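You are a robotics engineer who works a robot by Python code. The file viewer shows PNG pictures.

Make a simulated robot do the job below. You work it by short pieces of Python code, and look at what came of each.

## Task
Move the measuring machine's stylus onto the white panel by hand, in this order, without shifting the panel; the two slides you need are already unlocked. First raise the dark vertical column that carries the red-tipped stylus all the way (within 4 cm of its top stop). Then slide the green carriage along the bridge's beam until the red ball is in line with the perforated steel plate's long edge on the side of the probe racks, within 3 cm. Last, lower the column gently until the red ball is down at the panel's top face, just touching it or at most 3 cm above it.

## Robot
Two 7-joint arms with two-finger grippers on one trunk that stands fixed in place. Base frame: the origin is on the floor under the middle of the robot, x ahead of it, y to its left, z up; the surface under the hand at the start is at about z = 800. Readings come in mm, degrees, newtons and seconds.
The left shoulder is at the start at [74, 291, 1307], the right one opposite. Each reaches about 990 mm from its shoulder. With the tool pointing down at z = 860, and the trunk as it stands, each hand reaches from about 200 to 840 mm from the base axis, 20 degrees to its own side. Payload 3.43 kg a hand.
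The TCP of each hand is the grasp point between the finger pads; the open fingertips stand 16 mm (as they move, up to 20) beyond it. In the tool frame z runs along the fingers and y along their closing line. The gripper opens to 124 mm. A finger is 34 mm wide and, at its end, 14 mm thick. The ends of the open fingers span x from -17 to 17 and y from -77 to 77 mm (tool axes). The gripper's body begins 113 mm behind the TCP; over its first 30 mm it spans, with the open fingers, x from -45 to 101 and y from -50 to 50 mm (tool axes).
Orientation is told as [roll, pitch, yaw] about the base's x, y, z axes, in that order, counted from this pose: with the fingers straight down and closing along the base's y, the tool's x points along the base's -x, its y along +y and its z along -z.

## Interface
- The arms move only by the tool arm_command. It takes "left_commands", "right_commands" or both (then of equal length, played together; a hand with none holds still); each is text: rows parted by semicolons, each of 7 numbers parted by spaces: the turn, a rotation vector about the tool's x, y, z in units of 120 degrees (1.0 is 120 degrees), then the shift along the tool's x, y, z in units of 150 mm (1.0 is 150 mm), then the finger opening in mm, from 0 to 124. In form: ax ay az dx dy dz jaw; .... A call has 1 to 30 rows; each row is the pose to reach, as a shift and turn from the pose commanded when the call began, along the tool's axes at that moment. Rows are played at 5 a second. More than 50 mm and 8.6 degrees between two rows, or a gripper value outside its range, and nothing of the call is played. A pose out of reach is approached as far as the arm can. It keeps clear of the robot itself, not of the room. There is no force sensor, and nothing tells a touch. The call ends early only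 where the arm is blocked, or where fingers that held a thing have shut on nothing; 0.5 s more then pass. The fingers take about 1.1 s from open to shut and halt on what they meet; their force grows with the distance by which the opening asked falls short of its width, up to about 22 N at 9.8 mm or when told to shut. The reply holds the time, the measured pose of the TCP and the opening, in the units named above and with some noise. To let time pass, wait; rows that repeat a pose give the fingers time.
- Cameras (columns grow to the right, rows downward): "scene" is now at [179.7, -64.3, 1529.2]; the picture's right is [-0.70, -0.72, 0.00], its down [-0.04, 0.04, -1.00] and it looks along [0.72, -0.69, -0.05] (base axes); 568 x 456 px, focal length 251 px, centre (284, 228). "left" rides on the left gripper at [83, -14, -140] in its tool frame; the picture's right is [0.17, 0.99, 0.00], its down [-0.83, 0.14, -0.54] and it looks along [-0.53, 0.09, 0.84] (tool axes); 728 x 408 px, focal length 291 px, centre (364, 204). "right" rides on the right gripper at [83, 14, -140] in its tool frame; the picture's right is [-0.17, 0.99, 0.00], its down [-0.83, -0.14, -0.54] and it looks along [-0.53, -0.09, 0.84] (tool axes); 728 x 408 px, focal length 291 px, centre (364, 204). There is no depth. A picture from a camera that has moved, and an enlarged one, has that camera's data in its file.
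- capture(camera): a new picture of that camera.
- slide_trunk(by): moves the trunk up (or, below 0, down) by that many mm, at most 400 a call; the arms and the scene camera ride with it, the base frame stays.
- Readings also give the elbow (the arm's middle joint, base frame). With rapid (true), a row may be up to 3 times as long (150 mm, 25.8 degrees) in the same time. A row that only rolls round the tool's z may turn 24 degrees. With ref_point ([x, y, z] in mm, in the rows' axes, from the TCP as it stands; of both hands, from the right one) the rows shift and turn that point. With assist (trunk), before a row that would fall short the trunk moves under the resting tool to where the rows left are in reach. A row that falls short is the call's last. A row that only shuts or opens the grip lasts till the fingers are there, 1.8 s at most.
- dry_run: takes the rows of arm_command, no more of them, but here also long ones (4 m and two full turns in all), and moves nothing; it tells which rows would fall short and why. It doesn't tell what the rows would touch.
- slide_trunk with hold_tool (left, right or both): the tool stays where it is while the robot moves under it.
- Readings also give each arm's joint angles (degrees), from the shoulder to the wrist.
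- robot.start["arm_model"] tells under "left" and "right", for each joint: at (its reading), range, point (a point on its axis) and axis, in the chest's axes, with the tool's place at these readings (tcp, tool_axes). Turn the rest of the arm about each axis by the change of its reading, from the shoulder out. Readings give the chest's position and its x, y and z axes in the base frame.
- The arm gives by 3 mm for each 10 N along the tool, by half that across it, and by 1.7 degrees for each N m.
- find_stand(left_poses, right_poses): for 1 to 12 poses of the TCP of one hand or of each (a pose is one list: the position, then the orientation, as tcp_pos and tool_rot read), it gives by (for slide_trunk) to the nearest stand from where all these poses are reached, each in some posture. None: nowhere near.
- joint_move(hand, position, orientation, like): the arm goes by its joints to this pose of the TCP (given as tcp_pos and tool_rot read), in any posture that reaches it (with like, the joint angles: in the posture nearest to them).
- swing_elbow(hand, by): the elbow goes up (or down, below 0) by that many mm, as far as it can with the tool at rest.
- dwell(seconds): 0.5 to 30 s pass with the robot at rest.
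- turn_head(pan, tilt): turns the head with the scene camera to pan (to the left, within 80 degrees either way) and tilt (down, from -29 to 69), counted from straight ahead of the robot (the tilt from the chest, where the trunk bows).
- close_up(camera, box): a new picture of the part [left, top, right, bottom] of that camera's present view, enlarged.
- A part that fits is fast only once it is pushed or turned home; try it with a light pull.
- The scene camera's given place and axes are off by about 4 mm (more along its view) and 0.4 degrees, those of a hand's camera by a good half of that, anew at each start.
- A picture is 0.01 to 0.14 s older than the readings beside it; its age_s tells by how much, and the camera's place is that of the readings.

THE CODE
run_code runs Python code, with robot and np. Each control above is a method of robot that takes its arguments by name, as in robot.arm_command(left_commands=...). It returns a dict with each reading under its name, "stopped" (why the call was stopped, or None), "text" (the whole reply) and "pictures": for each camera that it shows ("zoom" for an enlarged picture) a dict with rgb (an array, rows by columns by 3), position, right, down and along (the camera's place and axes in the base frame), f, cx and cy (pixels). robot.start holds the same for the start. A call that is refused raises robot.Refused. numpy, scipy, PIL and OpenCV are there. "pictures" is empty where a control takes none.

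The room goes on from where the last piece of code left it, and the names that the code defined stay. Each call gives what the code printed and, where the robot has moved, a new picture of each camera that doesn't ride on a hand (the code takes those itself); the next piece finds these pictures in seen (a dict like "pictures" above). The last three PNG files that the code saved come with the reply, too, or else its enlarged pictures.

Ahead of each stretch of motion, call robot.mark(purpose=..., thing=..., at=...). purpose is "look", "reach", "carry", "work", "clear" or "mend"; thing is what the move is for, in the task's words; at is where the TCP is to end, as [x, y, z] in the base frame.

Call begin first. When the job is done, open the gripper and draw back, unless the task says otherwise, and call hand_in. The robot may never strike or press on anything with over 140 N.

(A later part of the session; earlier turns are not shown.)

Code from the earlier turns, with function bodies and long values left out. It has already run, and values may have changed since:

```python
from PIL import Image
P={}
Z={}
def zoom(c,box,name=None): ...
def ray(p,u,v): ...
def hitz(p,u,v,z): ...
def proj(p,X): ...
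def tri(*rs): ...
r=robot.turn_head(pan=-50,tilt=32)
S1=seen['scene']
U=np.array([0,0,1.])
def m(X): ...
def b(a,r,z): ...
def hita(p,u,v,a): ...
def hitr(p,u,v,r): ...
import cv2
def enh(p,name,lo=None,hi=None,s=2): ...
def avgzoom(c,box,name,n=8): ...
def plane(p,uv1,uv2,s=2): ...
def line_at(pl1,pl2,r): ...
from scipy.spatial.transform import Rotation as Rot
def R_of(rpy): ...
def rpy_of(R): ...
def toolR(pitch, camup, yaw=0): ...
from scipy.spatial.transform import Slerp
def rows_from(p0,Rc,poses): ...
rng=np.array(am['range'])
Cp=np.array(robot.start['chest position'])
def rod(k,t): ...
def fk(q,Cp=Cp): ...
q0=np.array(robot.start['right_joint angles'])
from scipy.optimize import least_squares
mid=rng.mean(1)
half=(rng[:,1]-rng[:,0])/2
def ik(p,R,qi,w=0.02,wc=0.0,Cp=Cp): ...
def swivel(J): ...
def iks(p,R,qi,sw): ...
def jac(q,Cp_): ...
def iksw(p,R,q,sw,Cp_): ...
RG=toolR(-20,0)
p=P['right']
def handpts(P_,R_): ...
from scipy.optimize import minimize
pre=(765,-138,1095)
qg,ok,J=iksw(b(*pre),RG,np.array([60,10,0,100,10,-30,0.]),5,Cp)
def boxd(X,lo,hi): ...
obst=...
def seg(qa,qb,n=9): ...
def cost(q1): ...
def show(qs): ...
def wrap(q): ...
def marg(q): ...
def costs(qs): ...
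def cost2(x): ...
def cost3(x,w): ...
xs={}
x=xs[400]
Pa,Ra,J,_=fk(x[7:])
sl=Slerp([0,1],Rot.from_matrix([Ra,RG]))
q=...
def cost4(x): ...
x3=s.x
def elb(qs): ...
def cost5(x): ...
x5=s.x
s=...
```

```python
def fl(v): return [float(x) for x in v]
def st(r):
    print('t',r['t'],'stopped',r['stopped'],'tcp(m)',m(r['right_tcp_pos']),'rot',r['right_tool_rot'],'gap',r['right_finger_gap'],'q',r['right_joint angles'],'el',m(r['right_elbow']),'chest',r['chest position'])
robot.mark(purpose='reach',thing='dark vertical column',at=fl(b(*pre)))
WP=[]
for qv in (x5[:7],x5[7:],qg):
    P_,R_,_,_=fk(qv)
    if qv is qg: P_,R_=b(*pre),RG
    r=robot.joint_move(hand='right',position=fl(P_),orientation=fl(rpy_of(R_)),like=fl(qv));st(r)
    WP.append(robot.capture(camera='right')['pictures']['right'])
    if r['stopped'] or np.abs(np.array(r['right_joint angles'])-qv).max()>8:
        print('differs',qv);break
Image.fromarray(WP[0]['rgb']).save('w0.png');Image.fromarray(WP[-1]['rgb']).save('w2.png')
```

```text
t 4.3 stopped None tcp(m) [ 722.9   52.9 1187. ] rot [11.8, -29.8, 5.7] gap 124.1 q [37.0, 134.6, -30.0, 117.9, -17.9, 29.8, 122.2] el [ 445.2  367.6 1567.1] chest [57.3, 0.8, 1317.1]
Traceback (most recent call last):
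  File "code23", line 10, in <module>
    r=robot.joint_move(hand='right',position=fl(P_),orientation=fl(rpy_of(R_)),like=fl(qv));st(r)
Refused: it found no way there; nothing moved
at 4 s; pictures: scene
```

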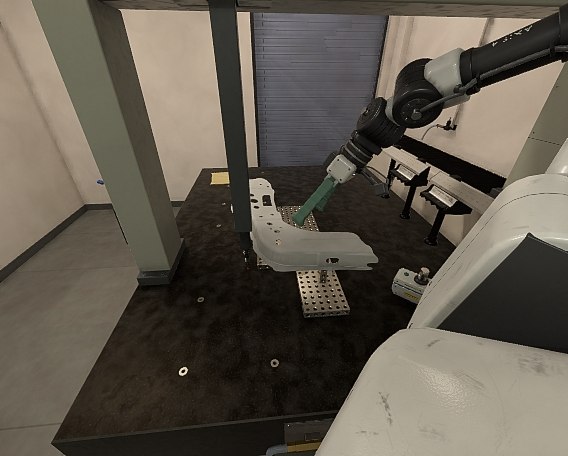

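```python
Image.fromarray(WP[0]['rgb']).save('w0.png')
print(r['text'])
qc=np.array(r['right_joint angles']);pc=np.array(r['right_tcp_pos']);Rc=R_of(r['right_tool_rot'])
print(fk(qc)[0],pc)
poses=[]
for qa,qb,n in ((qc,x5[7:],10),(x5[7:],qg,4)):
    for t in np.linspace(0,1,n+1)[1:]:
        F=fk(qa+(qb-qa)*t);poses.append((F[0],F[1],124))
job=[(b(862,rr,z),RG,124) for rr,z in [(-138,1090),(-138,1200),(-138,1300),(-138,1400),(-138,1520),(-30,1520),(80,1520),(195,1520),(195,1450),(195,1350),(195,1270),(195,1200)]]
print(robot.dry_run(right_commands=rows_from(pc,Rc,poses+job))['text'])
sl=Slerp([0,1],Rot.from_matrix([Rc,RG]))
poses=[(pc+(b(740,-138,1100)-pc)*t,sl(t).as_matrix(),124) for t in np.linspace(0,1,13)[1:]]
print(robot.dry_run(right_commands=rows_from(pc,Rc,poses+job))['text'])
show([qc,x5[7:]])
```

```text
t: 4.3
left_tcp_pos: [595.1, 290.4, 1272.9]
left_tool_rot: [0.0, 0.0, 0.0]
left_finger_gap: 123.9
left_joint angles: [165.5, 21.8, -129.4, 80.1, -83.6, 46.5, 134.8]
left_elbow: [327.5, 411.9, 1570.2]
right_tcp_pos: [473.8, -548.6, 1187.0]
right_tool_rot: [11.8, -29.8, 5.7]
right_finger_gap: 124.1
right_joint angles: [37.0, 134.6, -30.0, 117.9, -17.9, 29.8, 122.2]
right_elbow: [54.9, -574.7, 1567.1]
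trunk travel left (down, up): [-463.0, 128.0]
chest position: [57.3, 0.8, 1317.1]
chest axes: [[0.8955, 0.0, -0.4451], [0.0, 1.0, 0.0], [0.4451, 0.0, 0.8955]]
head pan, tilt: [-50.1, 32.1]
[ 473.2 -547.5 1184.7] [ 473.8 -548.6 1187. ]
every row is in reach
right hand would fall short: row 7, 8, 9, 10, 11, 12, 13, 14, 15, 16, 17 (row 7: joint 4 at its end (1 is at the shoulder); short by 10.0 mm and 5.0 degrees; another posture of the arm reaches the last pose; with assist the robot looks for a place from which the rows are in reach)
128.30095660373718
[ 721.8   52.6 1184.7] dir [ 0.1 -0.5 -0.9] el [ 445.9  369.5 1566.9] {'panel': 163, 'col': 201, 'beam': 233, 'rack': 373, 'table': 293}
[ 713.4  -13.2 1156. ] dir [ 0.1 -0.7 -0.7] el [ 487.3  394.2 1504.5] {'panel': 138, 'col': 116, 'beam': 278, 'rack': 418, 'table': 268}
[ 700.3  -73.1 1147.2] dir [ 0.1 -0.9 -0.5] el [ 519.3  408.6 1433.9] {'panel': 123, 'col': 66, 'beam': 343, 'rack': 401, 'table': 245}
[ 688.5 -120.4 1153.6] dir [ 0.1 -1.  -0.2] el [ 540.8  412.1 1358.1] {'panel': 98, 'col': 69, 'beam': 401, 'rack': 399, 'table': 212}
[ 682.1 -151.2 1167.1] dir [ 0.2 -1.   0. ] el [ 550.6  404.6 1280.3] {'panel': 90, 'col': 76, 'beam': 422, 'rack': 426, 'table': 190}
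[ 682.  -165.2 1177.6] dir [ 0.3 -0.9  0.2] el [ 548.4  386.5 1203.6] {'panel': 88, 'col': 77, 'beam': 407, 'rack': 472, 'table': 177}
[ 685.7 -165.9 1176.1] dir [ 0.5 -0.8  0.4] el [ 534.2  358.5 1131.4] {'panel': 89, 'col': 77, 'beam': 410, 'rack': 528, 'table': 165}
[ 687.2 -159.5 1156.7] dir [ 0.7 -0.6  0.4] el [ 508.8  321.9 1066.5] {'panel': 100, 'col': 83, 'beam': 437, 'rack': 591, 'table': 145}
[ 678.8 -153.3 1118.5] dir [ 0.8 -0.5  0.3] el [ 473.2  278.1 1011.8] {'panel': 135, 'col': 101, 'beam': 485, 'rack': 652, 'table': 118}
at 4 s; pictures: scene, w0.png
```

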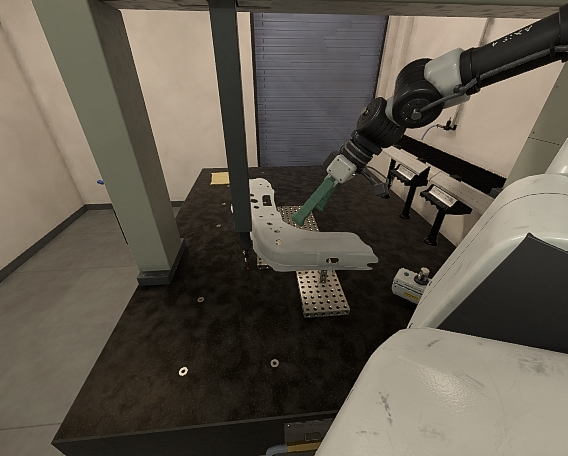

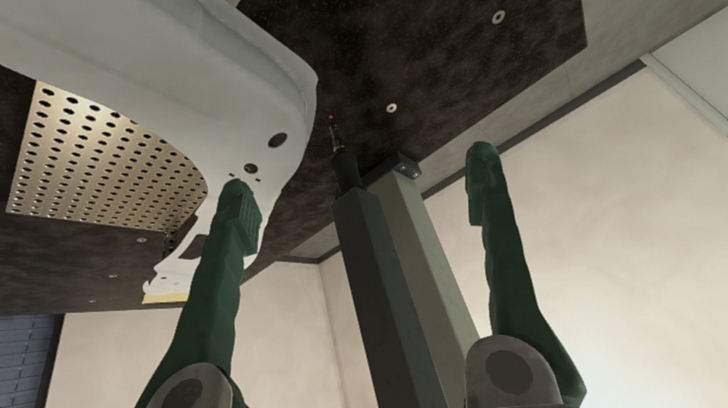

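```python
def redball(p,near=None,rad=60):
    im=p['rgb'].astype(float);s=im[...,0]-np.maximum(im[...,1],im[...,2]);mk=(s>25)&(im[...,0]>1.7*im[...,1])
    if near is not None:
        u,v=proj(p,near);yy,xx=np.mgrid[:mk.shape[0],:mk.shape[1]];mk&=(xx-u)**2+(yy-v)**2<rad**2
    ys,xs=np.nonzero(mk);return (xs.min()+xs.max()+1)/2,(ys.min()+ys.max()+1)/2,xs.max()-xs.min()+1,ys.max()-ys.min()+1
zoom('right',[270,100,450,220],'zl')
zoom('scene',[205,220,300,296],'zm')
b1=redball(Z['zl'],b(862,-140,882));b2=redball(Z['zm'],b(862,-140,882));print(b1,b2)
X,e=tri(ray(Z['zl'],*b1[:2]),ray(Z['zm'],*b2[:2]));print(m(X),e)
def sim(q,poses,k=0.0):
    q=q.copy();out=[];Pp,Rp=fk(q)[:2]
    for p,R,_ in poses:
        sl=Slerp([0,1],Rot.from_matrix([Rp,R]))
        for t in np.linspace(0,1,9)[1:]:
            for it in range(3):
                P_,R_,J,Jm=jac(q,Cp);e=np.r_[Pp+(p-Pp)*t-P_,Rot.from_matrix(sl(t).as_matrix()@R_.T).as_rotvec()*300]
                Ji=Jm.T@np.linalg.inv(Jm@Jm.T+25*np.eye(6));dq=Ji@e-(np.eye(7)-Ji@Jm)@(k*((q-mid)/half)**3)
                q=np.clip(q+np.degrees(dq),rng[:,0],rng[:,1])
        Pp,Rp=p,R;out.append((q.copy(),np.linalg.norm(fk(q)[0]-p),swivel(fk(q)[2])))
    return out
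poses=[]
for qa,qb,n in ((qc,x5[7:],10),(x5[7:],qg,4)):
    for t in np.linspace(0,1,n+1)[1:]:
        F=fk(qa+(qb-qa)*t);poses.append((F[0],F[1],124))
for k in (0,.02):
    print(k)
    for i,(q,e,s_) in enumerate(sim(qc,poses+job,k)):
        if i%2: print(i+1,q,round(e),round(s_))
```

```text
zl (408, 728, 3) {'position': array([ 335.3, -576.2, 1265.3]), 'right': array([-0.1,  1. ,  0.3]), 'down': array([ 0.5, -0.2,  0.8]), 'along': array([ 0.9,  0.2, -0.5]), 'f': 990.2, 'cx': 377.6, 'cy': 353.6, 'age_s': 0.126}
zm (456, 568, 3) {'position': array([ 171. ,  -69.6, 1482.4]), 'right': array([-0.8, -0.6, -0. ]), 'down': array([-0.3,  0.4, -0.8]), 'along': array([ 0.5, -0.6, -0.5]), 'f': 1501.7, 'cx': 472.3, 'cy': 48.6, 'age_s': 0.102}
(np.float64(263.5), np.float64(56.0), np.int64(13), np.int64(14)) (np.float64(256.5), np.float64(293.0), np.int64(11), np.int64(12))
[ 866.6 -139.5  876.1] [1.7, 1.7]
0
2 [ 37.7 115.4 -34.3 119.5  -1.3  20.5  99.3] 0 123
4 [ 37.9  97.3 -39.7 121.1  17.4  11.3  76.9] 0 110
6 [ 35.7  79.1 -42.4 122.7  35.8   2.1  54.5] 0 94
8 [ 33.2  59.6 -43.5 124.3  51.9  -6.9  31.6] 0 74
10 [ 30.9  39.4 -44.4 126.1  66.4 -15.5   8.6] 0 50
12 [ 39.   27.8 -41.7 113.1  73.2  -8.3  -0.3] 0 37
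14 [ 42.9  18.2 -37.9  98.5  81.3  -5.6  -6.6] 0 27
16 [ 54.6  24.2 -31.2  97.1  72.2 -18.7  -7.8] 0 30
18 [ 73.2  22.9 -26.4 106.1  72.  -35.5 -30.8] 0 24
20 [ 82.1  30.6 -15.4 115.   69.4 -53.8 -41.9] 0 18
22 [ 68.7  33.   45.5 125.1 -27.8 -64.8  17.4] 0 -6
24 [ 48.4  13.4  56.5 128.8 -20.  -42.1   7.1] 0 -9
26 [ 37.7  -0.1  60.8 120.7 -18.5 -17.3   1.4] 0 -10
0.02
2 [ 44.5 111.5 -35.8 119.4  -8.5  20.4  97.4] 0 117
4 [ 46.5  96.3 -46.8 121.1  15.3  11.5  76.4] 0 108
6 [ 41.7  80.2 -49.7 122.6  37.8   1.8  54.9] 0 96
8 [ 35.7  60.8 -47.1 124.2  54.1  -7.2  32. ] 0 76
10 [ 28.9  37.7 -41.1 126.3  63.5 -15.    8.2] 0 47
12 [ 33.8  21.6 -31.5 114.   63.1  -4.9  -2.7] 0 27
14 [ 36.7   8.1 -22.3 101.   65.4   2.6 -11.4] 0 11
16 [ 49.4  11.5 -13.1  99.5  55.7  -9.9 -15.2] 0 11
18 [ 69.1   9.   -9.7 107.9  56.7 -28.1 -37.9] 0 4
20 [ 81.1  14.3   0.5 116.2  55.5 -47.8 -51. ] 0 -3
22 [ 80.8  21.1  50.8 125.  -30.7 -66.7   0.9] 0 -25
24 [ 58.4   7.5  64.2 128.6 -32.  -43.    3.2] 0 -22
26 [ 43.5  -2.9  67.  120.5 -26.2 -18.   -1.1] 0 -18
at 4 s; pictures: zl.png, zm.png
```

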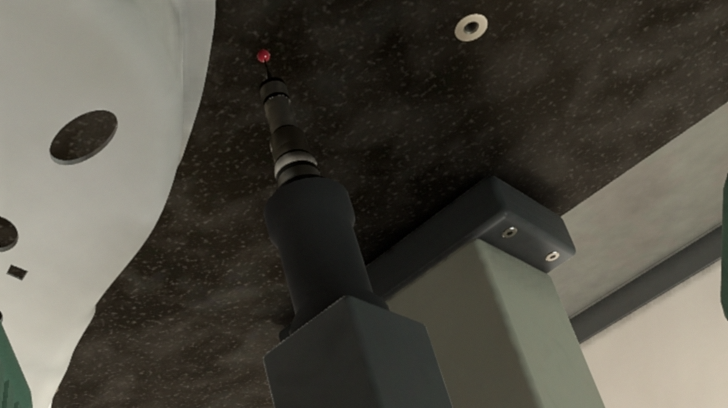

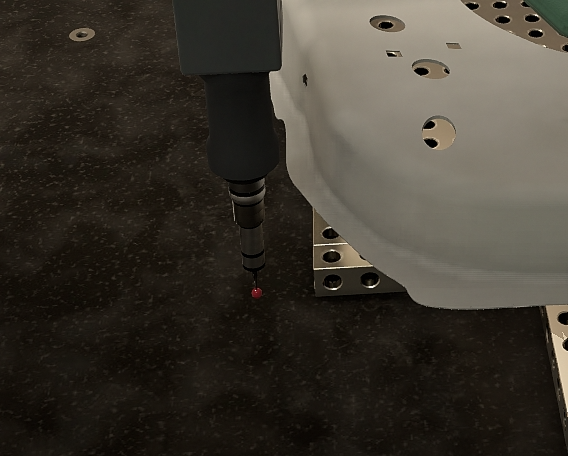

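```python
for u1,u2 in [((346,295),(281,71)),((424,323),(181,74))]:
    X,e=tri(ray(Z['zl'],*u1),ray(Z['zm'],*u2));print(m(X),e)
print(m(hitz(Z['zl'],263,359,X[2])))
def slp(Ra,Rb,t): return Ra@Rot.from_rotvec(t*Rot.from_matrix(Ra.T@Rb).as_rotvec()).as_matrix()
def bez(Ps,Rs,t):
    Ps=list(Ps);Rs=list(Rs)
    while len(Ps)>1: Ps=[a+(c-a)*t for a,c in zip(Ps[:-1],Ps[1:])]
    while len(Rs)>1: Rs=[slp(a,c,t) for a,c in zip(Rs[:-1],Rs[1:])]
    return Ps[0],Rs[0]
def clear(poses):
    hp=np.vstack([handpts(p,R) for p,R,_ in poses]);return {nm:int(boxd(hp,*o).min()) for nm,o in obst.items()}
def steps(p0,R0_,poses):
    Ps=[p0]+[p for p,_,_ in poses];Rs=[R0_]+[R for _,R,_ in poses]
    return round(max(np.linalg.norm(c-a) for a,c in zip(Ps[:-1],Ps[1:])),1),round(max(np.degrees(Rot.from_matrix(a.T@c).magnitude()) for a,c in zip(Rs[:-1],Rs[1:])),1)
Rmid=fk(qc+(x5[7:]-qc)*.6)[1];Rstr=slp(Rc,RG,.5)
C={}
for f_ in (1.0,1.4,1.8):
    Rm=slp(Rstr,Rmid,f_)
    poses=[bez([pc,b(690,-160,1150),b(*pre)],[Rc,Rm,RG],t)+(124,) for t in np.linspace(0,1,19)[1:]];C[f_]=Rm
    print(f_,clear(poses),steps(pc,Rc,poses),robot.dry_run(right_commands=rows_from(pc,Rc,poses+job))['text'])
    for k in (0,.02):
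        o=sim(qc,poses,k);print('  ',k,[round(x[2]) for x in o],o[-1][0],min(marg(x[0]) for x in o))
```

```text
[ 841.  -113.3 1051.9] [0.2, 0.2]
[ 840.9 -165.2 1052.2] [1.0, 1.0]
[ 893.4 -114.2 1052.2]
1.0 {'panel': 78, 'col': 56, 'beam': 315, 'rack': 388, 'table': 87} (np.float64(23.5), np.float64(8.1)) every row is in reach
   0 [132, 128, 125, 123, 120, 117, 114, 109, 104, 98, 92, 84, 77, 70, 62, 53, 42, 30] [ 44.5  20.1 -41.4  97.9  84.   -7.5  -5.8] (np.float64(0.0), np.int64(5))
   0.02 [127, 120, 116, 114, 113, 112, 110, 108, 104, 99, 93, 85, 75, 63, 51, 39, 27, 16] [ 38.3  11.5 -27.1 100.2  70.5   0.2  -9.7] (np.float64(8.929697859735654), np.int64(4))
1.4 {'panel': 56, 'col': 47, 'beam': 316, 'rack': 385, 'table': 87} (np.float64(23.5), np.float64(9.9)) every row is in reach
   0 [131, 127, 124, 121, 119, 117, 115, 112, 109, 104, 99, 93, 86, 79, 71, 59, 45, 31] [ 44.6  20.1 -41.5  97.9  84.   -7.5  -5.7] (np.float64(0.0), np.int64(5))
   0.02 [126, 120, 116, 115, 114, 114, 113, 111, 109, 105, 99, 92, 83, 72, 60, 46, 31, 18] [ 39.   12.7 -28.9  99.9  72.4  -0.8  -9.1] (np.float64(11.571964171006485), np.int64(5))
1.8 {'panel': 29, 'col': 41, 'beam': 317, 'rack': 383, 'table': 87} (np.float64(23.5), np.float64(11.9)) every row is in reach
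   0 [130, 125, 122, 120, 119, 117, 115, 113, 110, 106, 102, 97, 91, 84, 75, 65, 48, 31] [ 44.6  20.2 -41.6  97.9  84.   -7.6  -5.7] (np.float64(0.0), np.int64(5))
   0.02 [126, 119, 116, 115, 115, 115, 114, 112, 110, 106, 102, 95, 87, 77, 64, 49, 34, 18] [ 39.2  13.  -29.2  99.9  72.8  -1.   -9. ] (np.float64(11.210584906000648), np.int64(5))
at 4 s; pictures: scene
```

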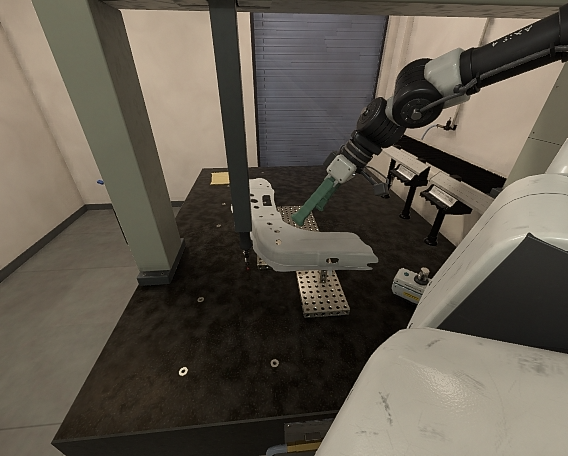

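```python
pre=(770,-139,1085)
ts=np.linspace(0,1,20)[1:];ts=1-(1-ts)**1.15
poses=[bez([pc,b(690,-160,1150),b(*pre)],[Rc,C[1.0],RG],t)+(124,) for t in ts]
print(clear(poses),steps(pc,Rc,poses));d=robot.dry_run(right_commands=rows_from(pc,Rc,poses+job[:11]))['text'];print(d)
assert 'every row' in d
robot.mark(purpose='reach',thing='dark vertical column',at=fl(b(*pre)))
r=robot.arm_command(right_commands=rows_from(pc,Rc,poses));st(r)
p=robot.capture(camera='right')['pictures']['right'];Z['w2']=p
Image.fromarray(p['rgb']).resize((1456,816),Image.LANCZOS).save('w2.png')
print([proj(p,b(840,rr,z))*2 for rr in (-165,-113) for z in (1052,1200)])
```

```text
{'panel': 73, 'col': 54, 'beam': 316, 'rack': 390, 'table': 77} (np.float64(25.5), np.float64(8.8))
every row is in reach
Traceback (most recent call last):
  File "code27", line 8, in <module>
    r=robot.arm_command(right_commands=rows_from(pc,Rc,poses));st(r)
Refused: row 1 steps farther than a row can; nothing moved
at 4 s; pictures: scene
```

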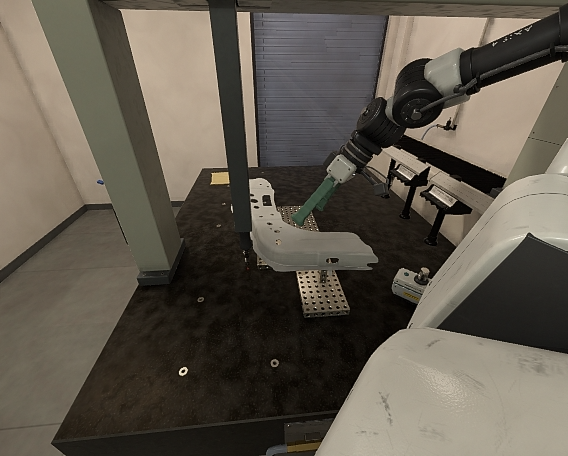

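```python
ts=np.linspace(0,1,21)[1:]
poses=[bez([pc,b(690,-160,1150),b(*pre)],[Rc,C[1.0],RG],t)+(124,) for t in ts]
print(clear(poses),steps(pc,Rc,poses));d=robot.dry_run(right_commands=rows_from(pc,Rc,poses+job[:10]))['text'];print(d)
assert 'every row' in d
robot.mark(purpose='reach',thing='dark vertical column',at=fl(b(*pre)))
r=robot.arm_command(right_commands=rows_from(pc,Rc,poses));st(r)
p=robot.capture(camera='right')['pictures']['right'];Z['w2']=p
Image.fromarray(p['rgb']).resize((1456,816),Image.LANCZOS).save('w2.png')
print([proj(p,b(840,rr,z))*2 for rr in (-165,-113) for z in (1052,1200)])
```

```text
{'panel': 74, 'col': 53, 'beam': 314, 'rack': 387, 'table': 77} (np.float64(21.3), np.float64(7.3))
every row is in reach
t 8.8 stopped None tcp(m) [ 767.4 -140.3 1083.1] rot [179.8, -70.2, 135.2] gap 124.1 q [41.7, 16.5, -35.5, 96.7, 78.8, -3.8, -5.1] el [407.2 130.6 954. ] chest [55.9, 0.8, 1314.9]
[array([781. , 142.9]), array([805.4, 420.7]), array([618.1, 172.4]), array([705.1, 434.5])]
at 9 s; pictures: scene, w2.png
```

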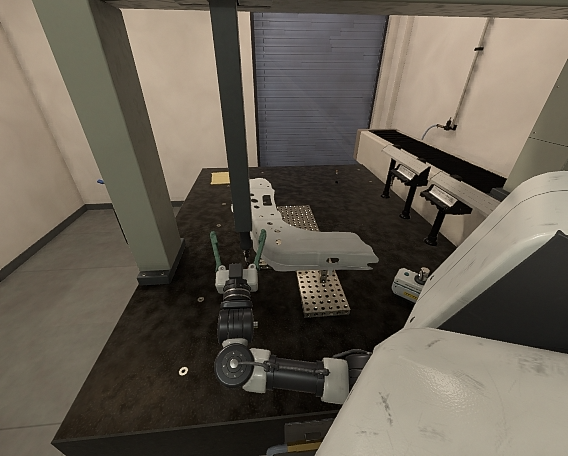

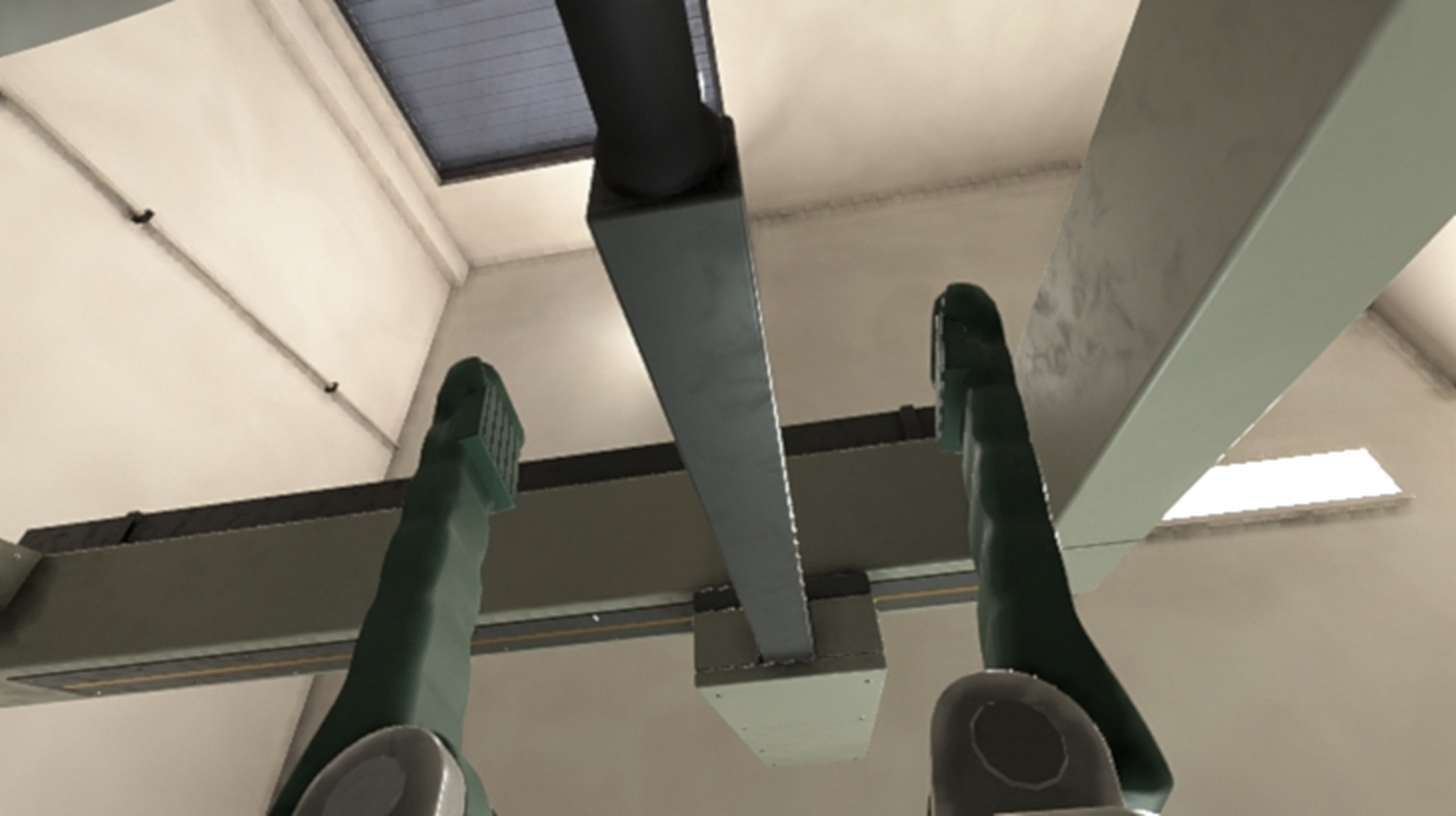

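```python
rr_=robot.capture(camera='right');print(rr_['text']);p=rr_['pictures']['right'];Z['w2']=p
print({k:v for k,v in p.items() if k!='rgb'})
p=zoom('right',[260,30,440,150],'zn')
print([proj(p,b(840,rr,1052)) for rr in (-165,-113)])
p=zoom('scene',[190,205,290,305],'zo')
print([proj(p,b(840,rr,1052)) for rr in (-165,-113)])
```

```text
taken
{'position': array([ 579.4, -362.4,  956.8]), 'right': array([0.7, 0.7, 0.2]), 'down': array([-0.7,  0.5,  0.6]), 'along': array([ 0.4, -0.5,  0.8]), 'f': 291.2, 'cx': 364.0, 'cy': 204.0, 'age_s': 0.127}
zn (408, 728, 3) {'position': array([ 579.4, -362.4,  956.8]), 'right': array([0.7, 0.7, 0.2]), 'down': array([-0.7,  0.5,  0.6]), 'along': array([ 0.4, -0.5,  0.8]), 'f': 990.2, 'cx': 411.6, 'cy': 591.6, 'age_s': 0.127}
[array([501.6, 140.8]), array([224.7, 191. ])]
zo (456, 568, 3) {'position': array([ 171.9,  -69.2, 1481.6]), 'right': array([-0.8, -0.6,  0. ]), 'down': array([-0.3,  0.4, -0.8]), 'along': array([ 0.5, -0.7, -0.5]), 'f': 1145.3, 'cx': 484.6, 'cy': 104.9, 'age_s': 0.103}
[array([264.1, 125.7]), array([340.3, 122.1])]
at 9 s; pictures: zn.png, zo.png
```

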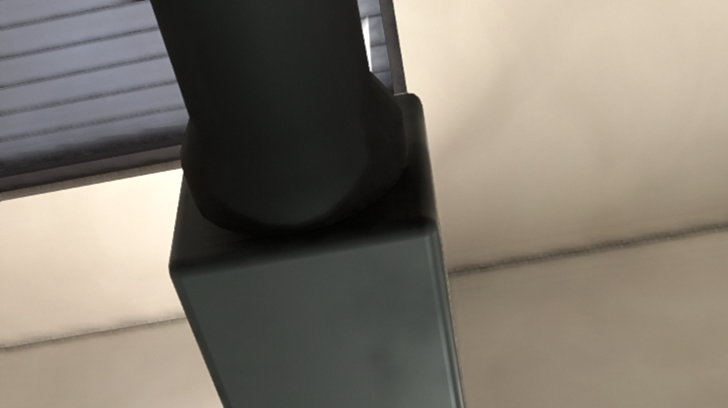

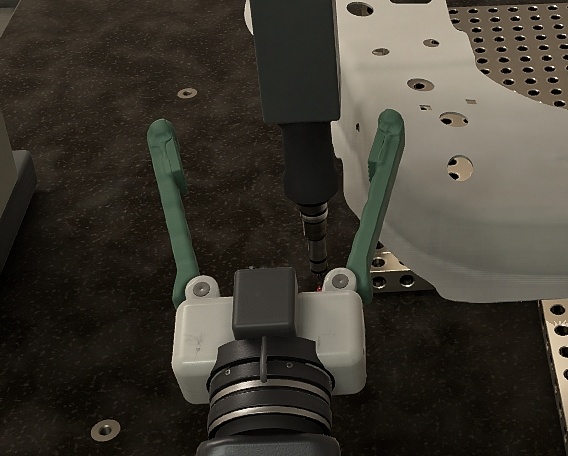

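```python
pc=np.array(r['right_tcp_pos']);Rc=R_of(r['right_tool_rot'])
print([proj(Z['zo'],pc+Rc@[0,s_*69,16]) for s_ in (1,-1)])
print([m(hita(Z['zn'],u,v,840)) for u,v in [(438,226),(169,272)]])
print([m(hitz(Z['zo'],u,v,1090)) for u,v in [(160,124),(391,113)]])
r=robot.dwell(seconds=0.5);st(r)
p=zoom('right',[260,30,440,150],'zn')
print([proj(p,b(840,rr,1052)) for rr in (-165,-113)])
p=zoom('scene',[190,205,290,305],'zo')
pc=np.array(r['right_tcp_pos']);Rc=R_of(r['right_tool_rot'])
print([proj(Z['zo'],pc+Rc@[0,s_*69,16]) for s_ in (1,-1)])
```

```text
[array([179.6, 130.2]), array([401. , 119.9])]
[array([ 840. , -151.3, 1066.8]), array([ 840. ,  -97. , 1066.6])]
[array([ 788.5, -222. , 1090. ]), array([ 788.7,  -77.4, 1090. ])]
t 9.3 stopped None tcp(m) [ 767.3 -140.2 1083. ] rot [179.7, -70.3, 135.3] gap 124.1 q [41.7, 16.6, -35.5, 96.8, 78.8, -3.9, -5.2] el [407.2 130.6 954. ] chest [55.7, 0.6, 1314.9]
zn (408, 728, 3) {'position': array([ 579.1, -362.3,  956.9]), 'right': array([0.7, 0.7, 0.2]), 'down': array([-0.7,  0.5,  0.6]), 'along': array([ 0.4, -0.5,  0.8]), 'f': 990.2, 'cx': 411.6, 'cy': 591.6, 'age_s': 0.103}
[array([501.1, 141.6]), array([224.5, 192. ])]
zo (456, 568, 3) {'position': array([ 171.7,  -69.4, 1481.6]), 'right': array([-0.8, -0.6,  0. ]), 'down': array([-0.3,  0.4, -0.8]), 'along': array([ 0.5, -0.7, -0.5]), 'f': 1145.3, 'cx': 484.6, 'cy': 104.9, 'age_s': 0.113}
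[array([179.3, 130.5]), array([400.7, 120.2])]
at 9 s; pictures: scene, zn.png, zo.png
```

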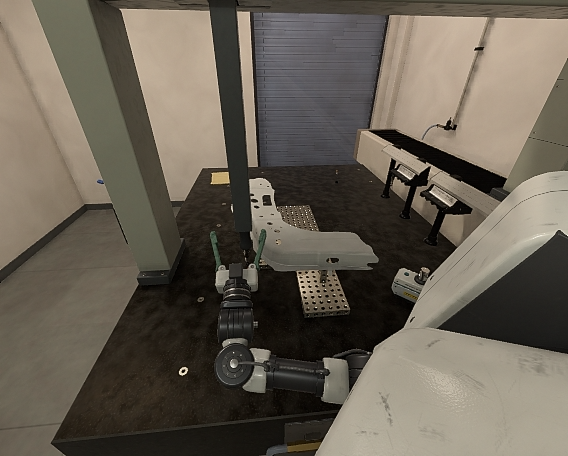

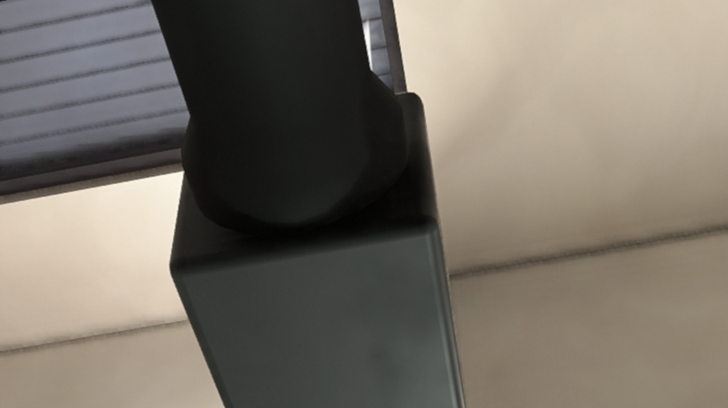

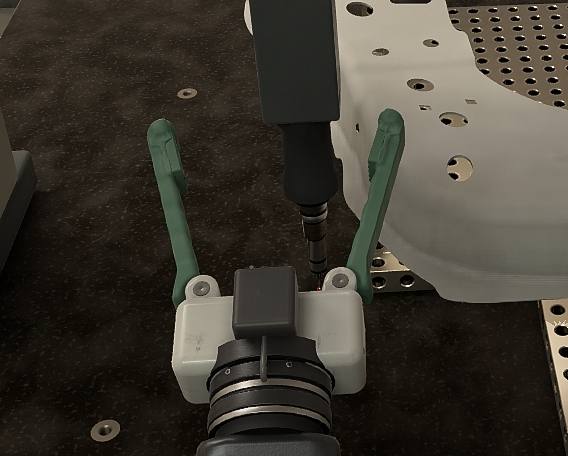

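```python
Z['S0']=P['scene'];Z['S1']=S1;Z['R0']=P['right'];Z['R1']=WP[0]
Z['R2']=robot.capture(camera='right')['pictures']['right']
zoom('right',[320,270,480,390],'zp')
zoom('right',[200,120,540,300],'zq')
zoom('scene',[165,280,295,385],'zr');
```

```text
zp (408, 728, 3) {'position': array([ 579.1, -362.3,  956.9]), 'right': array([0.7, 0.7, 0.2]), 'down': array([-0.7,  0.5,  0.6]), 'along': array([ 0.4, -0.5,  0.8]), 'f': 990.2, 'cx': 241.6, 'cy': -224.4, 'age_s': 0.103}
zq (408, 728, 3) {'position': array([ 579.1, -362.3,  956.9]), 'right': array([0.7, 0.7, 0.2]), 'down': array([-0.7,  0.5,  0.6]), 'along': array([ 0.4, -0.5,  0.8]), 'f': 623.6, 'cx': 351.2, 'cy': 191.2, 'age_s': 0.103}
zr (456, 568, 3) {'position': array([ 171.7,  -69.4, 1481.6]), 'right': array([-0.8, -0.6,  0. ]), 'down': array([-0.3,  0.4, -0.8]), 'along': array([ 0.5, -0.7, -0.5]), 'f': 1090.8, 'cx': 518.5, 'cy': -225.8, 'age_s': 0.113}
at 9 s; pictures: zp.png, zq.png, zr.png
```

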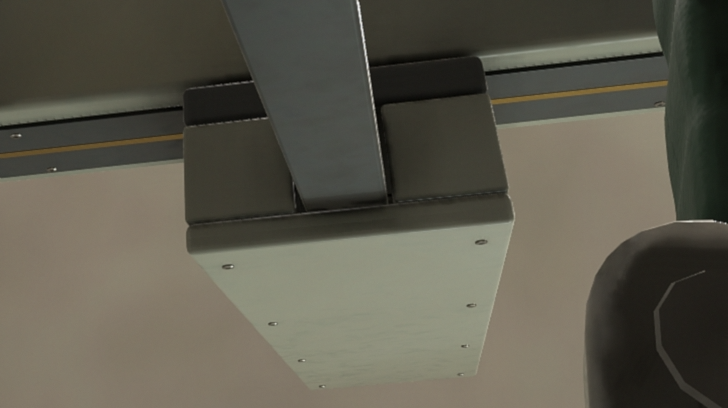

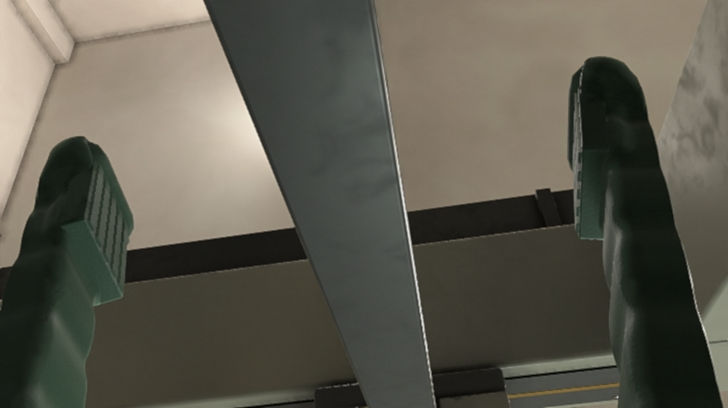

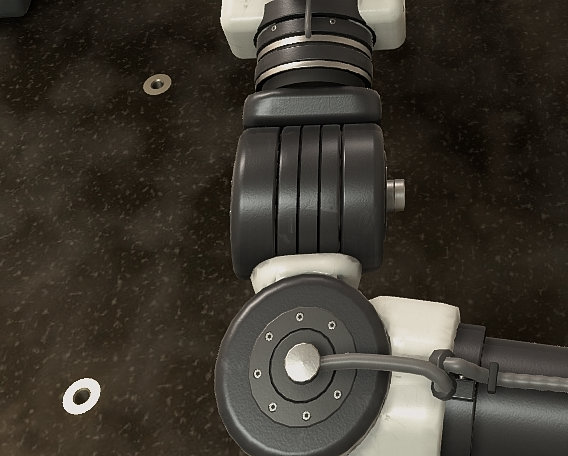

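```python
Z['L0']=P['left']
camof={k:'s' for k in ['za','zb','zd','zg','zm','zo','zr','S0','S1']};camof.update({k:'r' for k in ['zc','ze','zf','zh','zi','zl','zn','zp','zq','R0','R1','R2']});camof['L0']='l'
obs={'FR':[('za',222,190),('zc',353,270),('zm',281,71),('zl',346,295),('zn',169,272),('zo',339,121)],
'FL':[('za',148,190),('zm',181,74),('zl',424,323),('zn',440,226),('zo',264,124)],
'BR':[('zc',283,317),('zl',263,359)],'BL':[('zn',421,91)],
'ball':[('za',187.5,393.5),('zm',256.5,293),('zl',263.5,56)],
'I1':[('zr',81.5,396.5),('zi',591.5,261),('R1',498.5,17.5),('L0',107.3,29.7)],
'I2':[('zr',157,84.5),('zo',105.5,430.5),('zc',340.5,118),('zl',471,27.5),('L0',43,111)],
'sL':[('zb',128,231),('zp',481.5,242)],'sR':[('zb',371,231),('zp',228,267)],
'sL2':[('S0',233,80),('zp',471.5,305.5)],'sR2':[('S0',298.2,79.8),('zp',273,324)],
'h1':[('zd',177,176),('zm',438.5,133),('zl',84,137),('za',338,249)],
'h2':[('zm',431,69),('zf',548,143),('za',331,186)],
'sq':[('zm',394,53),('zl',17,273),('zf',549.5,162),('za',304,170)],
'h3':[('zm',387,23),('zf',527.5,182),('za',299,142.5)],
'pNR':[('zd',419,404),('ze',333,73)],'pNL':[('zd',263,417),('ze',491,208)],
'pFR':[('zd',281.5,53),('zf',157,205),('za',469,43),('R1',6.5,213)]}
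names=list(obs)
def corr(p,e):
    Rm=np.array([p['right'],p['down'],p['along']]).T;q=dict(p)
    q['position']=p['position']+Rm@e[:3];Rn=Rm@Rot.from_rotvec(e[3:],degrees=True).as_matrix()
    q['right'],q['down'],q['along']=Rn.T;return q
pc2,Rc2=pc.copy(),Rc.copy()
def unpack(x): return {'s':x[:6],'r':x[6:12],'l':x[12:18]},x[18],x[19:26],dict(zip(names,x[26:].reshape(-1,3)))
def resid(x):
    E,yaw,h,X=unpack(x);V={k:corr(Z[k],E[c]) for k,c in camof.items()};o=[]
    for n in names:
        for k,u,v in obs[n]:
            sg=np.hypot(2.5 if n in('FR','FL','BR','BL') else .8,V[k]['f']*.0012)
            o+=list((proj(V[k],X[n])-[u,v])/sg)
    o+=list(E['s']/[4,4,7,.4,.4,.4])+list(E['r']/[2.3,2.3,4,.25,.25,.25])+list(E['l']/[2.3,2.3,4,.25,.25,.25])
    for t_,uv in [((h[0],62,h[2]),(578,238)),((h[1],62,h[2]),(584,149)),((h[0],-62,h[2]),(123,296)),((h[1],-62,h[2]),(82,220))]:
        o+=list((proj(V['zq'],pc2+Rc2@np.array(t_))-uv)/2.)
    o.append((h[0]+h[1])/1.)
    for s_,uv in [(1,(201.5,290)),(-1,(340.5,282))]: o+=list((proj(V['zo'],pc2+Rc2@np.array([h[3],s_*h[4],h[5]]))-uv)/1.5)
    o+=[(h[3]+20)/8,(h[5]+105)/15,h[6]]
    for s_,uv in [(1,(161,128)),(-1,(390,118))]: o+=list((proj(V['zo'],pc2+Rc2@np.array([0,s_*70,15]))-uv)/np.array([3,6]))
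    a_=np.array([np.cos(np.radians(yaw)),np.sin(np.radians(yaw)),0]);r_=np.array([a_[1],-a_[0],0]);Mm=np.array([a_,r_,U]);Y={n:Mm@X[n] for n in names}
    w=Y['FR'][1]-Y['FL'][1]
    o+=list((Y['FR']-Y['FL']-[0,w,0])/.3)+list((Y['BR']-Y['FR']-[w,0,0])/[1,.3,.3])+list((Y['BL']-Y['FL']-[w,0,0])/[1,.3,.3])
    o+=list((Y['ball']-(Y['FL']+Y['BR'])/2)[:2]/1.)
    o+=list((Y['sL']-Y['sR'])[[0,2]]/.2)+list((Y['sL2']-Y['sL'])[:2]/.2)+list((Y['sR2']-Y['sR'])[:2]/.2)+[(Y['sL2']-Y['sR2'])[2]/.2]
    o+=[(Y['sL']+Y['sR']-Y['FL']-Y['FR'])[1]/2]
    o+=list((Y['I1']-Y['I2'])[1:]/.3)+list((Y['pNR']-Y['pFR'])[1:]/[2,.5])+list((Y['pNR']-Y['pNL'])[[0,2]]/.5)
    return np.array(o)
X0=[tri(*[ray(Z[k],u,v) for k,u,v in obs[n]])[0] if len(obs[n])>1 else b(890,-160,1055) for n in names]
s=least_squares(resid,np.r_[np.zeros(18),-45,-12,12,-20,-20,40,-105,0,np.ravel(X0)],loss='soft_l1')
E,yaw,h,X=unpack(s.x)
with np.printoptions(precision=2): print(s.cost,len(s.fun)-len(s.x),np.abs(s.fun).max(),E,yaw,h)
for n in names: print(n,m(X[n]))
cov=np.linalg.inv(s.jac.T@s.jac);print('sd yaw',cov[18,18]**.5)
```

```text
22.889139112015677 95 8.067433336396757 {'s': array([ 3.31,  4.03, -2.04,  0.01,  0.23, -0.  ]), 'r': array([ 5.66, -5.12,  0.39, -0.04,  0.03, -0.06]), 'l': array([ 0.35, -0.16,  0.63, -0.01,  0.03,  0.06])} -44.9586098137894 [ -17.16    9.1    -6.83  -21.63   37.45 -115.61    0.  ]
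FR [ 828.7 -107.9 1055.4]
FL [ 828.7 -157.9 1055.4]
BR [ 878.5 -108.  1055.5]
BL [ 878.8 -158.  1055.4]
ball [ 853.3 -132.7  883.8]
I1 [ 557.4 -303.4  793.6]
I2 [ 808.4 -303.6  793.6]
sL [ 809.5 -212.4 1636.2]
sR [ 809.7  -51.5 1636.2]
sL2 [ 809.6 -212.3 1858.7]
sR2 [ 809.7  -51.5 1858.7]
h1 [866.6 -22.5 983.5]
h2 [932.6 -22.6 985.1]
sq [950.7 -43.8 986. ]
h3 [985.4 -46.7 986.7]
pNR [698.2 198.3 816.7]
pNL [698.2  46.1 816.6]
pFR [1453.5  197.8  816.7]
sd yaw 0.13397813303141815
at 9 s; pictures: none, as the robot has not moved
```

```python
V={k:corr(Z[k],E[c]) for k,c in camof.items()}
for nm,g,h_ in [('crease',[(400,327),(880,317)],[(470,360),(780,590)]),('front',[(450,500),(850,512)],[(640,145),(800,315)]),('far',[(450,243),(740,245)],[(470,497),(620,622)])]:
    print(nm,[line_at(plane(V['zg'],*g),plane(V['zh'],*h_),r_) for r_ in (150,198,240)])
for g,h_ in [((893,318),(460,355)),((830,260),(430,440)),((1025,420),(520,205)),((1055,490),(585,140)),((975,395),(513,255))]:
    X_,e=tri(ray(V['zg'],g[0]/2,g[1]/2),ray(V['zh'],h_[0]/2,h_[1]/2));print(m(X_),e)
print('tips',[proj(V['zq'],pc2+Rc2@[0,s_*69,16]) for s_ in (1,-1)],[proj(Z['zq'],pc2+Rc2@[0,s_*69,16]) for s_ in (1,-1)])
print(np.argsort(-np.abs(s.fun))[:6],np.sort(-np.abs(s.fun))[:6])
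for top in (1300,1400,1530):
    job=[(b(855,rr,z),RG,124) for rr,z in [(-133,1085),(-133,1150),(-133,1220),(-133,1290),(-133,(1290+top)/2),(-133,top),(-60,top),(0,top),(60,top),(130,top),(198,top),(198,(1290+top)/2),(198,1290),(198,1200)]]+[(b(780,198,1190),RG,124)]
    print(top,robot.dry_run(right_commands=rows_from(pc,Rc,job))['text'])
```

```text
crease [array([865.7, 150. , 986.2]), array([863.3, 198. , 986.1]), array([861.3, 240. , 986. ])]
front [array([792.2, 150. , 977.9]), array([784.7, 198. , 978.5]), array([778.2, 240. , 979. ])]
far [array([911.6, 150. , 984.6]), array([905. , 198. , 985.7]), array([899.2, 240. , 986.7])]
[861.6 261.1 984.4] [0.2, 0.2]
[890.6 251.  987. ] [0.7, 0.7]
[809.6 279.7 985. ] [0.4, 0.4]
[782.1 277.  982.6] [1.2, 1.2]
[823.7 270.6 984.3] [0.8, 0.8]
tips [array([583.7, 132.8]), array([100.6, 202.4])] [array([604.2, 114.4]), array([120.9, 185.6])]
[138 118 146 119 130 134] [-8.1 -2.5 -2.4 -2.2 -1.8 -1.2]
1300 every row is in reach
1400 every row is in reach
1530 every row is in reach
at 9 s; pictures: scene
```

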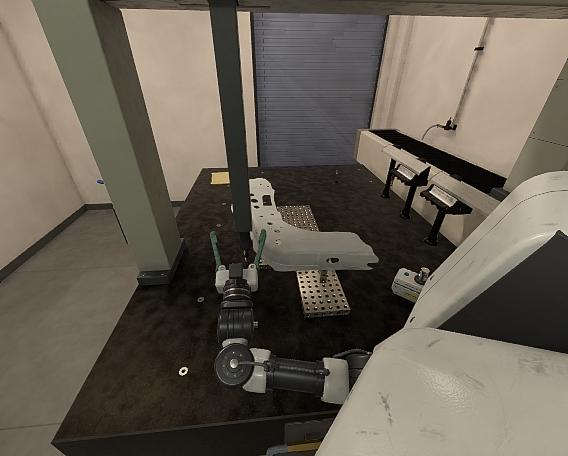

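```python
cmdP=b(768.3,-139.8,1083.4);cmdR=slp(Rc,RG,.5)
def go(poses):
    global cmdP,cmdR,r
    r=robot.arm_command(right_commands=rows_from(cmdP,cmdR,poses));st(r)
    cmdP,cmdR=poses[-1][0],poses[-1][1]
    print('  err',m(np.array(r['right_tcp_pos'])-cmdP),m(Rot.from_matrix(R_of(r['right_tool_rot'])@cmdR.T).as_rotvec(degrees=True)))
    return r
def ease(n,ramp=2):
    v=np.minimum(1,np.minimum(np.arange(1,n+1),np.arange(n,0,-1))/(ramp+1));return np.cumsum(v)/v.sum()
G=b(855,-132,1083)
robot.mark(purpose='reach',thing='dark vertical column',at=fl(G))
poses=[(b(785,-136,1083),RG,115),(b(807,-133,1083),RG,103),(b(829,-132,1083),RG,92),(b(846,-132,1083),RG,84),(G,RG,78)]
go(poses)
p=zoom('right',[220,120,520,290],'g0');p=corr(p,E['r'])
print([proj(p,X[n]) for n in('FL','FR')])
zoom('scene',[200,190,290,262],'g0s');
```

```text
t 10.6 stopped None tcp(m) [ 856.  -130.5 1083.9] rot [179.3, -70.0, 135.8] gap 78.2 q [44.8, 16.3, -23.1, 86.5, 65.0, -2.8, 2.6] el [426.1 119.8 964.2] chest [55.7, 0.6, 1314.8]
  err [1.  1.5 0.9] [ 0.2 -0.   0.1]
g0 (408, 728, 3) {'position': array([ 636.1, -430.9,  958.1]), 'right': array([0.7, 0.7, 0.2]), 'down': array([-0.7,  0.5,  0.6]), 'along': array([ 0.4, -0.5,  0.8]), 'f': 699.0, 'cx': 349.6, 'cy': 201.6, 'age_s': 0.108}
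[array([453.7, 214.8]), array([173.9, 254.5])]
g0s (456, 568, 3) {'position': array([ 171.7,  -69.4, 1481.5]), 'right': array([-0.8, -0.6,  0. ]), 'down': array([-0.3,  0.4, -0.8]), 'along': array([ 0.5, -0.7, -0.5]), 'f': 1585.2, 'cx': 530.1, 'cy': 240.6, 'age_s': 0.118}
at 11 s; pictures: scene, g0.png, g0s.png
```

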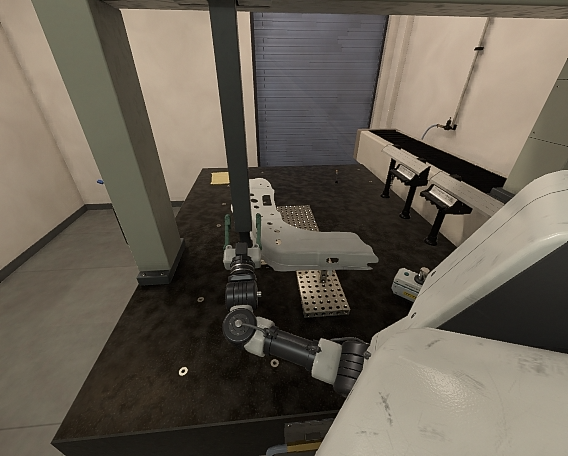

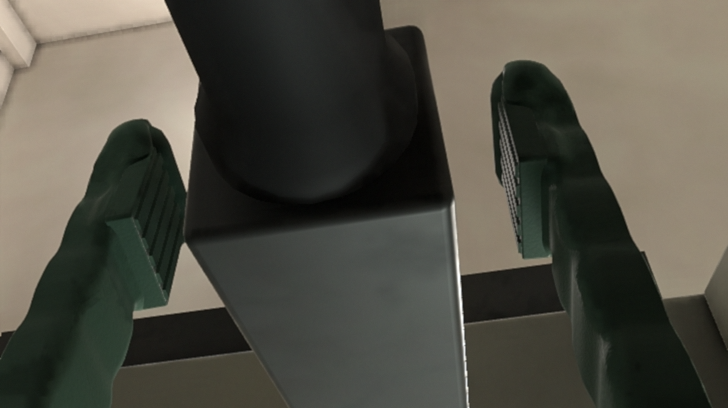

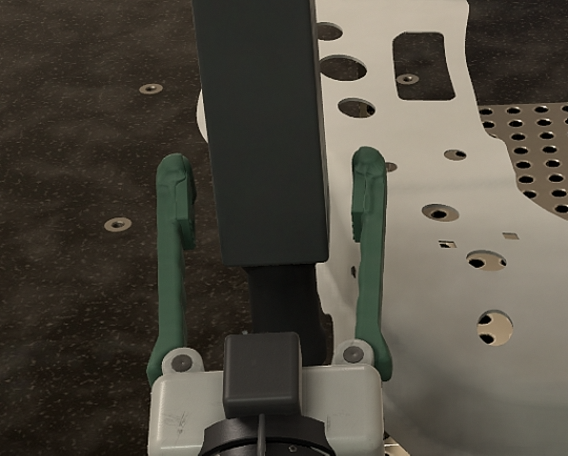

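```python
go([(G,RG,0)])
g1=robot.close_up(camera='right',box=[220,120,520,290])['pictures']['zoom'];Image.fromarray(g1['rgb']).save('g1.png')
assert 44<r['right_finger_gap']<54
def line(to,n,ramp=2,jaw=0): return [(cmdP+(to-cmdP)*t,RG,jaw) for t in ease(n,ramp)]
T=b(855,-132,1283)
robot.mark(purpose='work',thing='dark vertical column',at=fl(T))
go(line(T,11))
zoom('right',[220,120,520,290],'g2');
```

```text
t 11.9 stopped None tcp(m) [ 856.  -130.1 1083.4] rot [179.4, -69.9, 135.7] gap 52.1 q [44.8, 16.3, -23.1, 86.5, 65.0, -2.7, 2.6] el [428.5 120.2 960.7] chest [55.6, 0.5, 1314.8]
  err [1.  1.9 0.4] [0.2 0.1 0.1]
t 14.5 stopped None tcp(m) [ 855.2 -132.4 1283.9] rot [-179.8, -70.3, 134.9] gap 52.1 q [57.2, 18.9, -20.9, 106.3, 65.2, -22.9, -22.1] el [ 487.2   81.5 1006.8] chest [55.5, 0.4, 1315.2]
  err [ 0.2 -0.4  0.9] [-0.1 -0.3  0.1]
g2 (408, 728, 3) {'position': array([ 634.8, -428.5, 1156.7]), 'right': array([0.7, 0.7, 0.2]), 'down': array([-0.7,  0.5,  0.6]), 'along': array([ 0.4, -0.5,  0.8]), 'f': 699.0, 'cx': 349.6, 'cy': 201.6, 'age_s': 0.119}
at 14 s; pictures: scene, g1.png, g2.png
```

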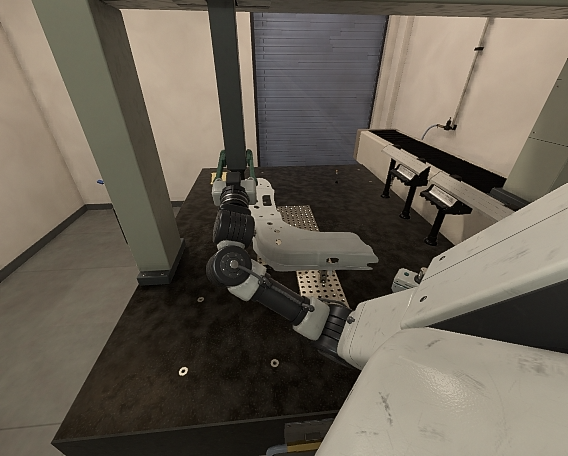

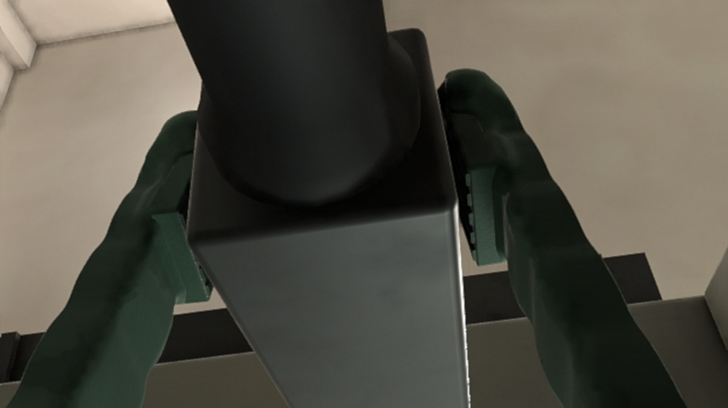

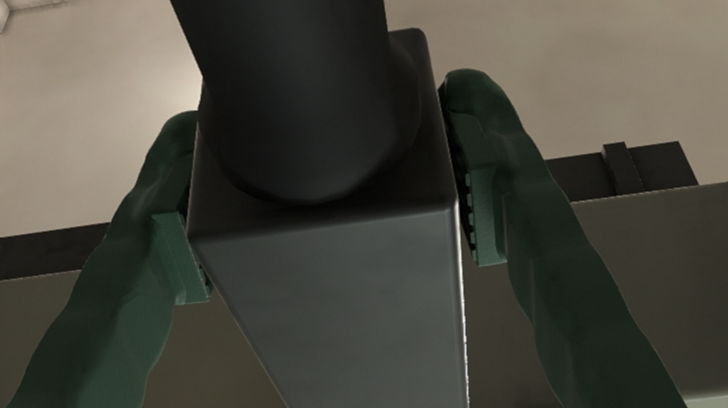

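```python
def edge_row(p):
    g=cv2.GaussianBlur(cv2.cvtColor(p['rgb'],cv2.COLOR_RGB2GRAY).astype(np.float32),(0,0),1.5)
    col=np.log(g[:,345:365].mean(1)+10);d=np.gradient(col);return int(np.argmax(d[3:-3])+3)
e0=edge_row(Z['g2']);print(e0,edge_row(g1))
for k in range(4):
    T=cmdP+U*(60 if k<3 else 50)
    robot.mark(purpose='work',thing='dark vertical column',at=fl(T))
    go(line(T,5,1))
    p=robot.close_up(camera='right',box=[220,120,520,290])['pictures']['zoom'];e=edge_row(p);print('edge',e)
    if r['stopped'] or abs(e-e0)>6 or abs(r['right_tcp_pos'][2]-T[2])>4: break
Z['g3']=p;Image.fromarray(p['rgb']).save('g3.png')
Z['R3']=robot.capture(camera='right')['pictures']['right'];Image.fromarray(Z['R3']['rgb']).save('R3.png')
```

```text
221 223
t 15.9 stopped None tcp(m) [ 855.3 -133.1 1344.6] rot [-179.7, -70.0, 134.9] gap 52.1 q [63.4, 17.9, -19.1, 108.5, 65.0, -28.0, -29.1] el [ 506.6   54.2 1030.8] chest [55.6, -0.3, 1316.8]
  err [ 0.3 -1.1  1.6] [-0.1 -0.   0.2]
edge 222
t 17.3 stopped None tcp(m) [ 855.  -132.3 1403.2] rot [-179.8, -70.2, 134.9] gap 52.1 q [70.6, 17.0, -18.4, 109.0, 66.0, -33.1, -35.8] el [ 528.4   29.4 1062.4] chest [55.9, -0.6, 1317.1]
  err [-0.  -0.3  0.2] [-0.1 -0.2  0.1]
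edge 221
t 18.6 stopped None tcp(m) [ 855.5 -131.9 1465.6] rot [-179.7, -70.2, 134.8] gap 52.1 q [78.6, 15.9, -17.6, 107.8, 67.1, -37.7, -41.9] el [ 547.1    1.2 1101.6] chest [56.1, -0.5, 1316.8]
  err [0.5 0.1 2.6] [-0.1 -0.2  0.1]
edge 221
t 19.9 stopped None tcp(m) [ 855.4 -132.3 1514.2] rot [-179.7, -70.1, 134.9] gap 52.1 q [85.4, 14.2, -16.5, 105.3, 67.3, -40.4, -46.4] el [ 556.6  -23.6 1141.9] chest [55.8, -0.5, 1316.9]
  err [ 0.4 -0.3  1.2] [-0.1 -0.1  0.2]
edge 221
at 20 s; pictures: scene, g3.png, R3.png
```

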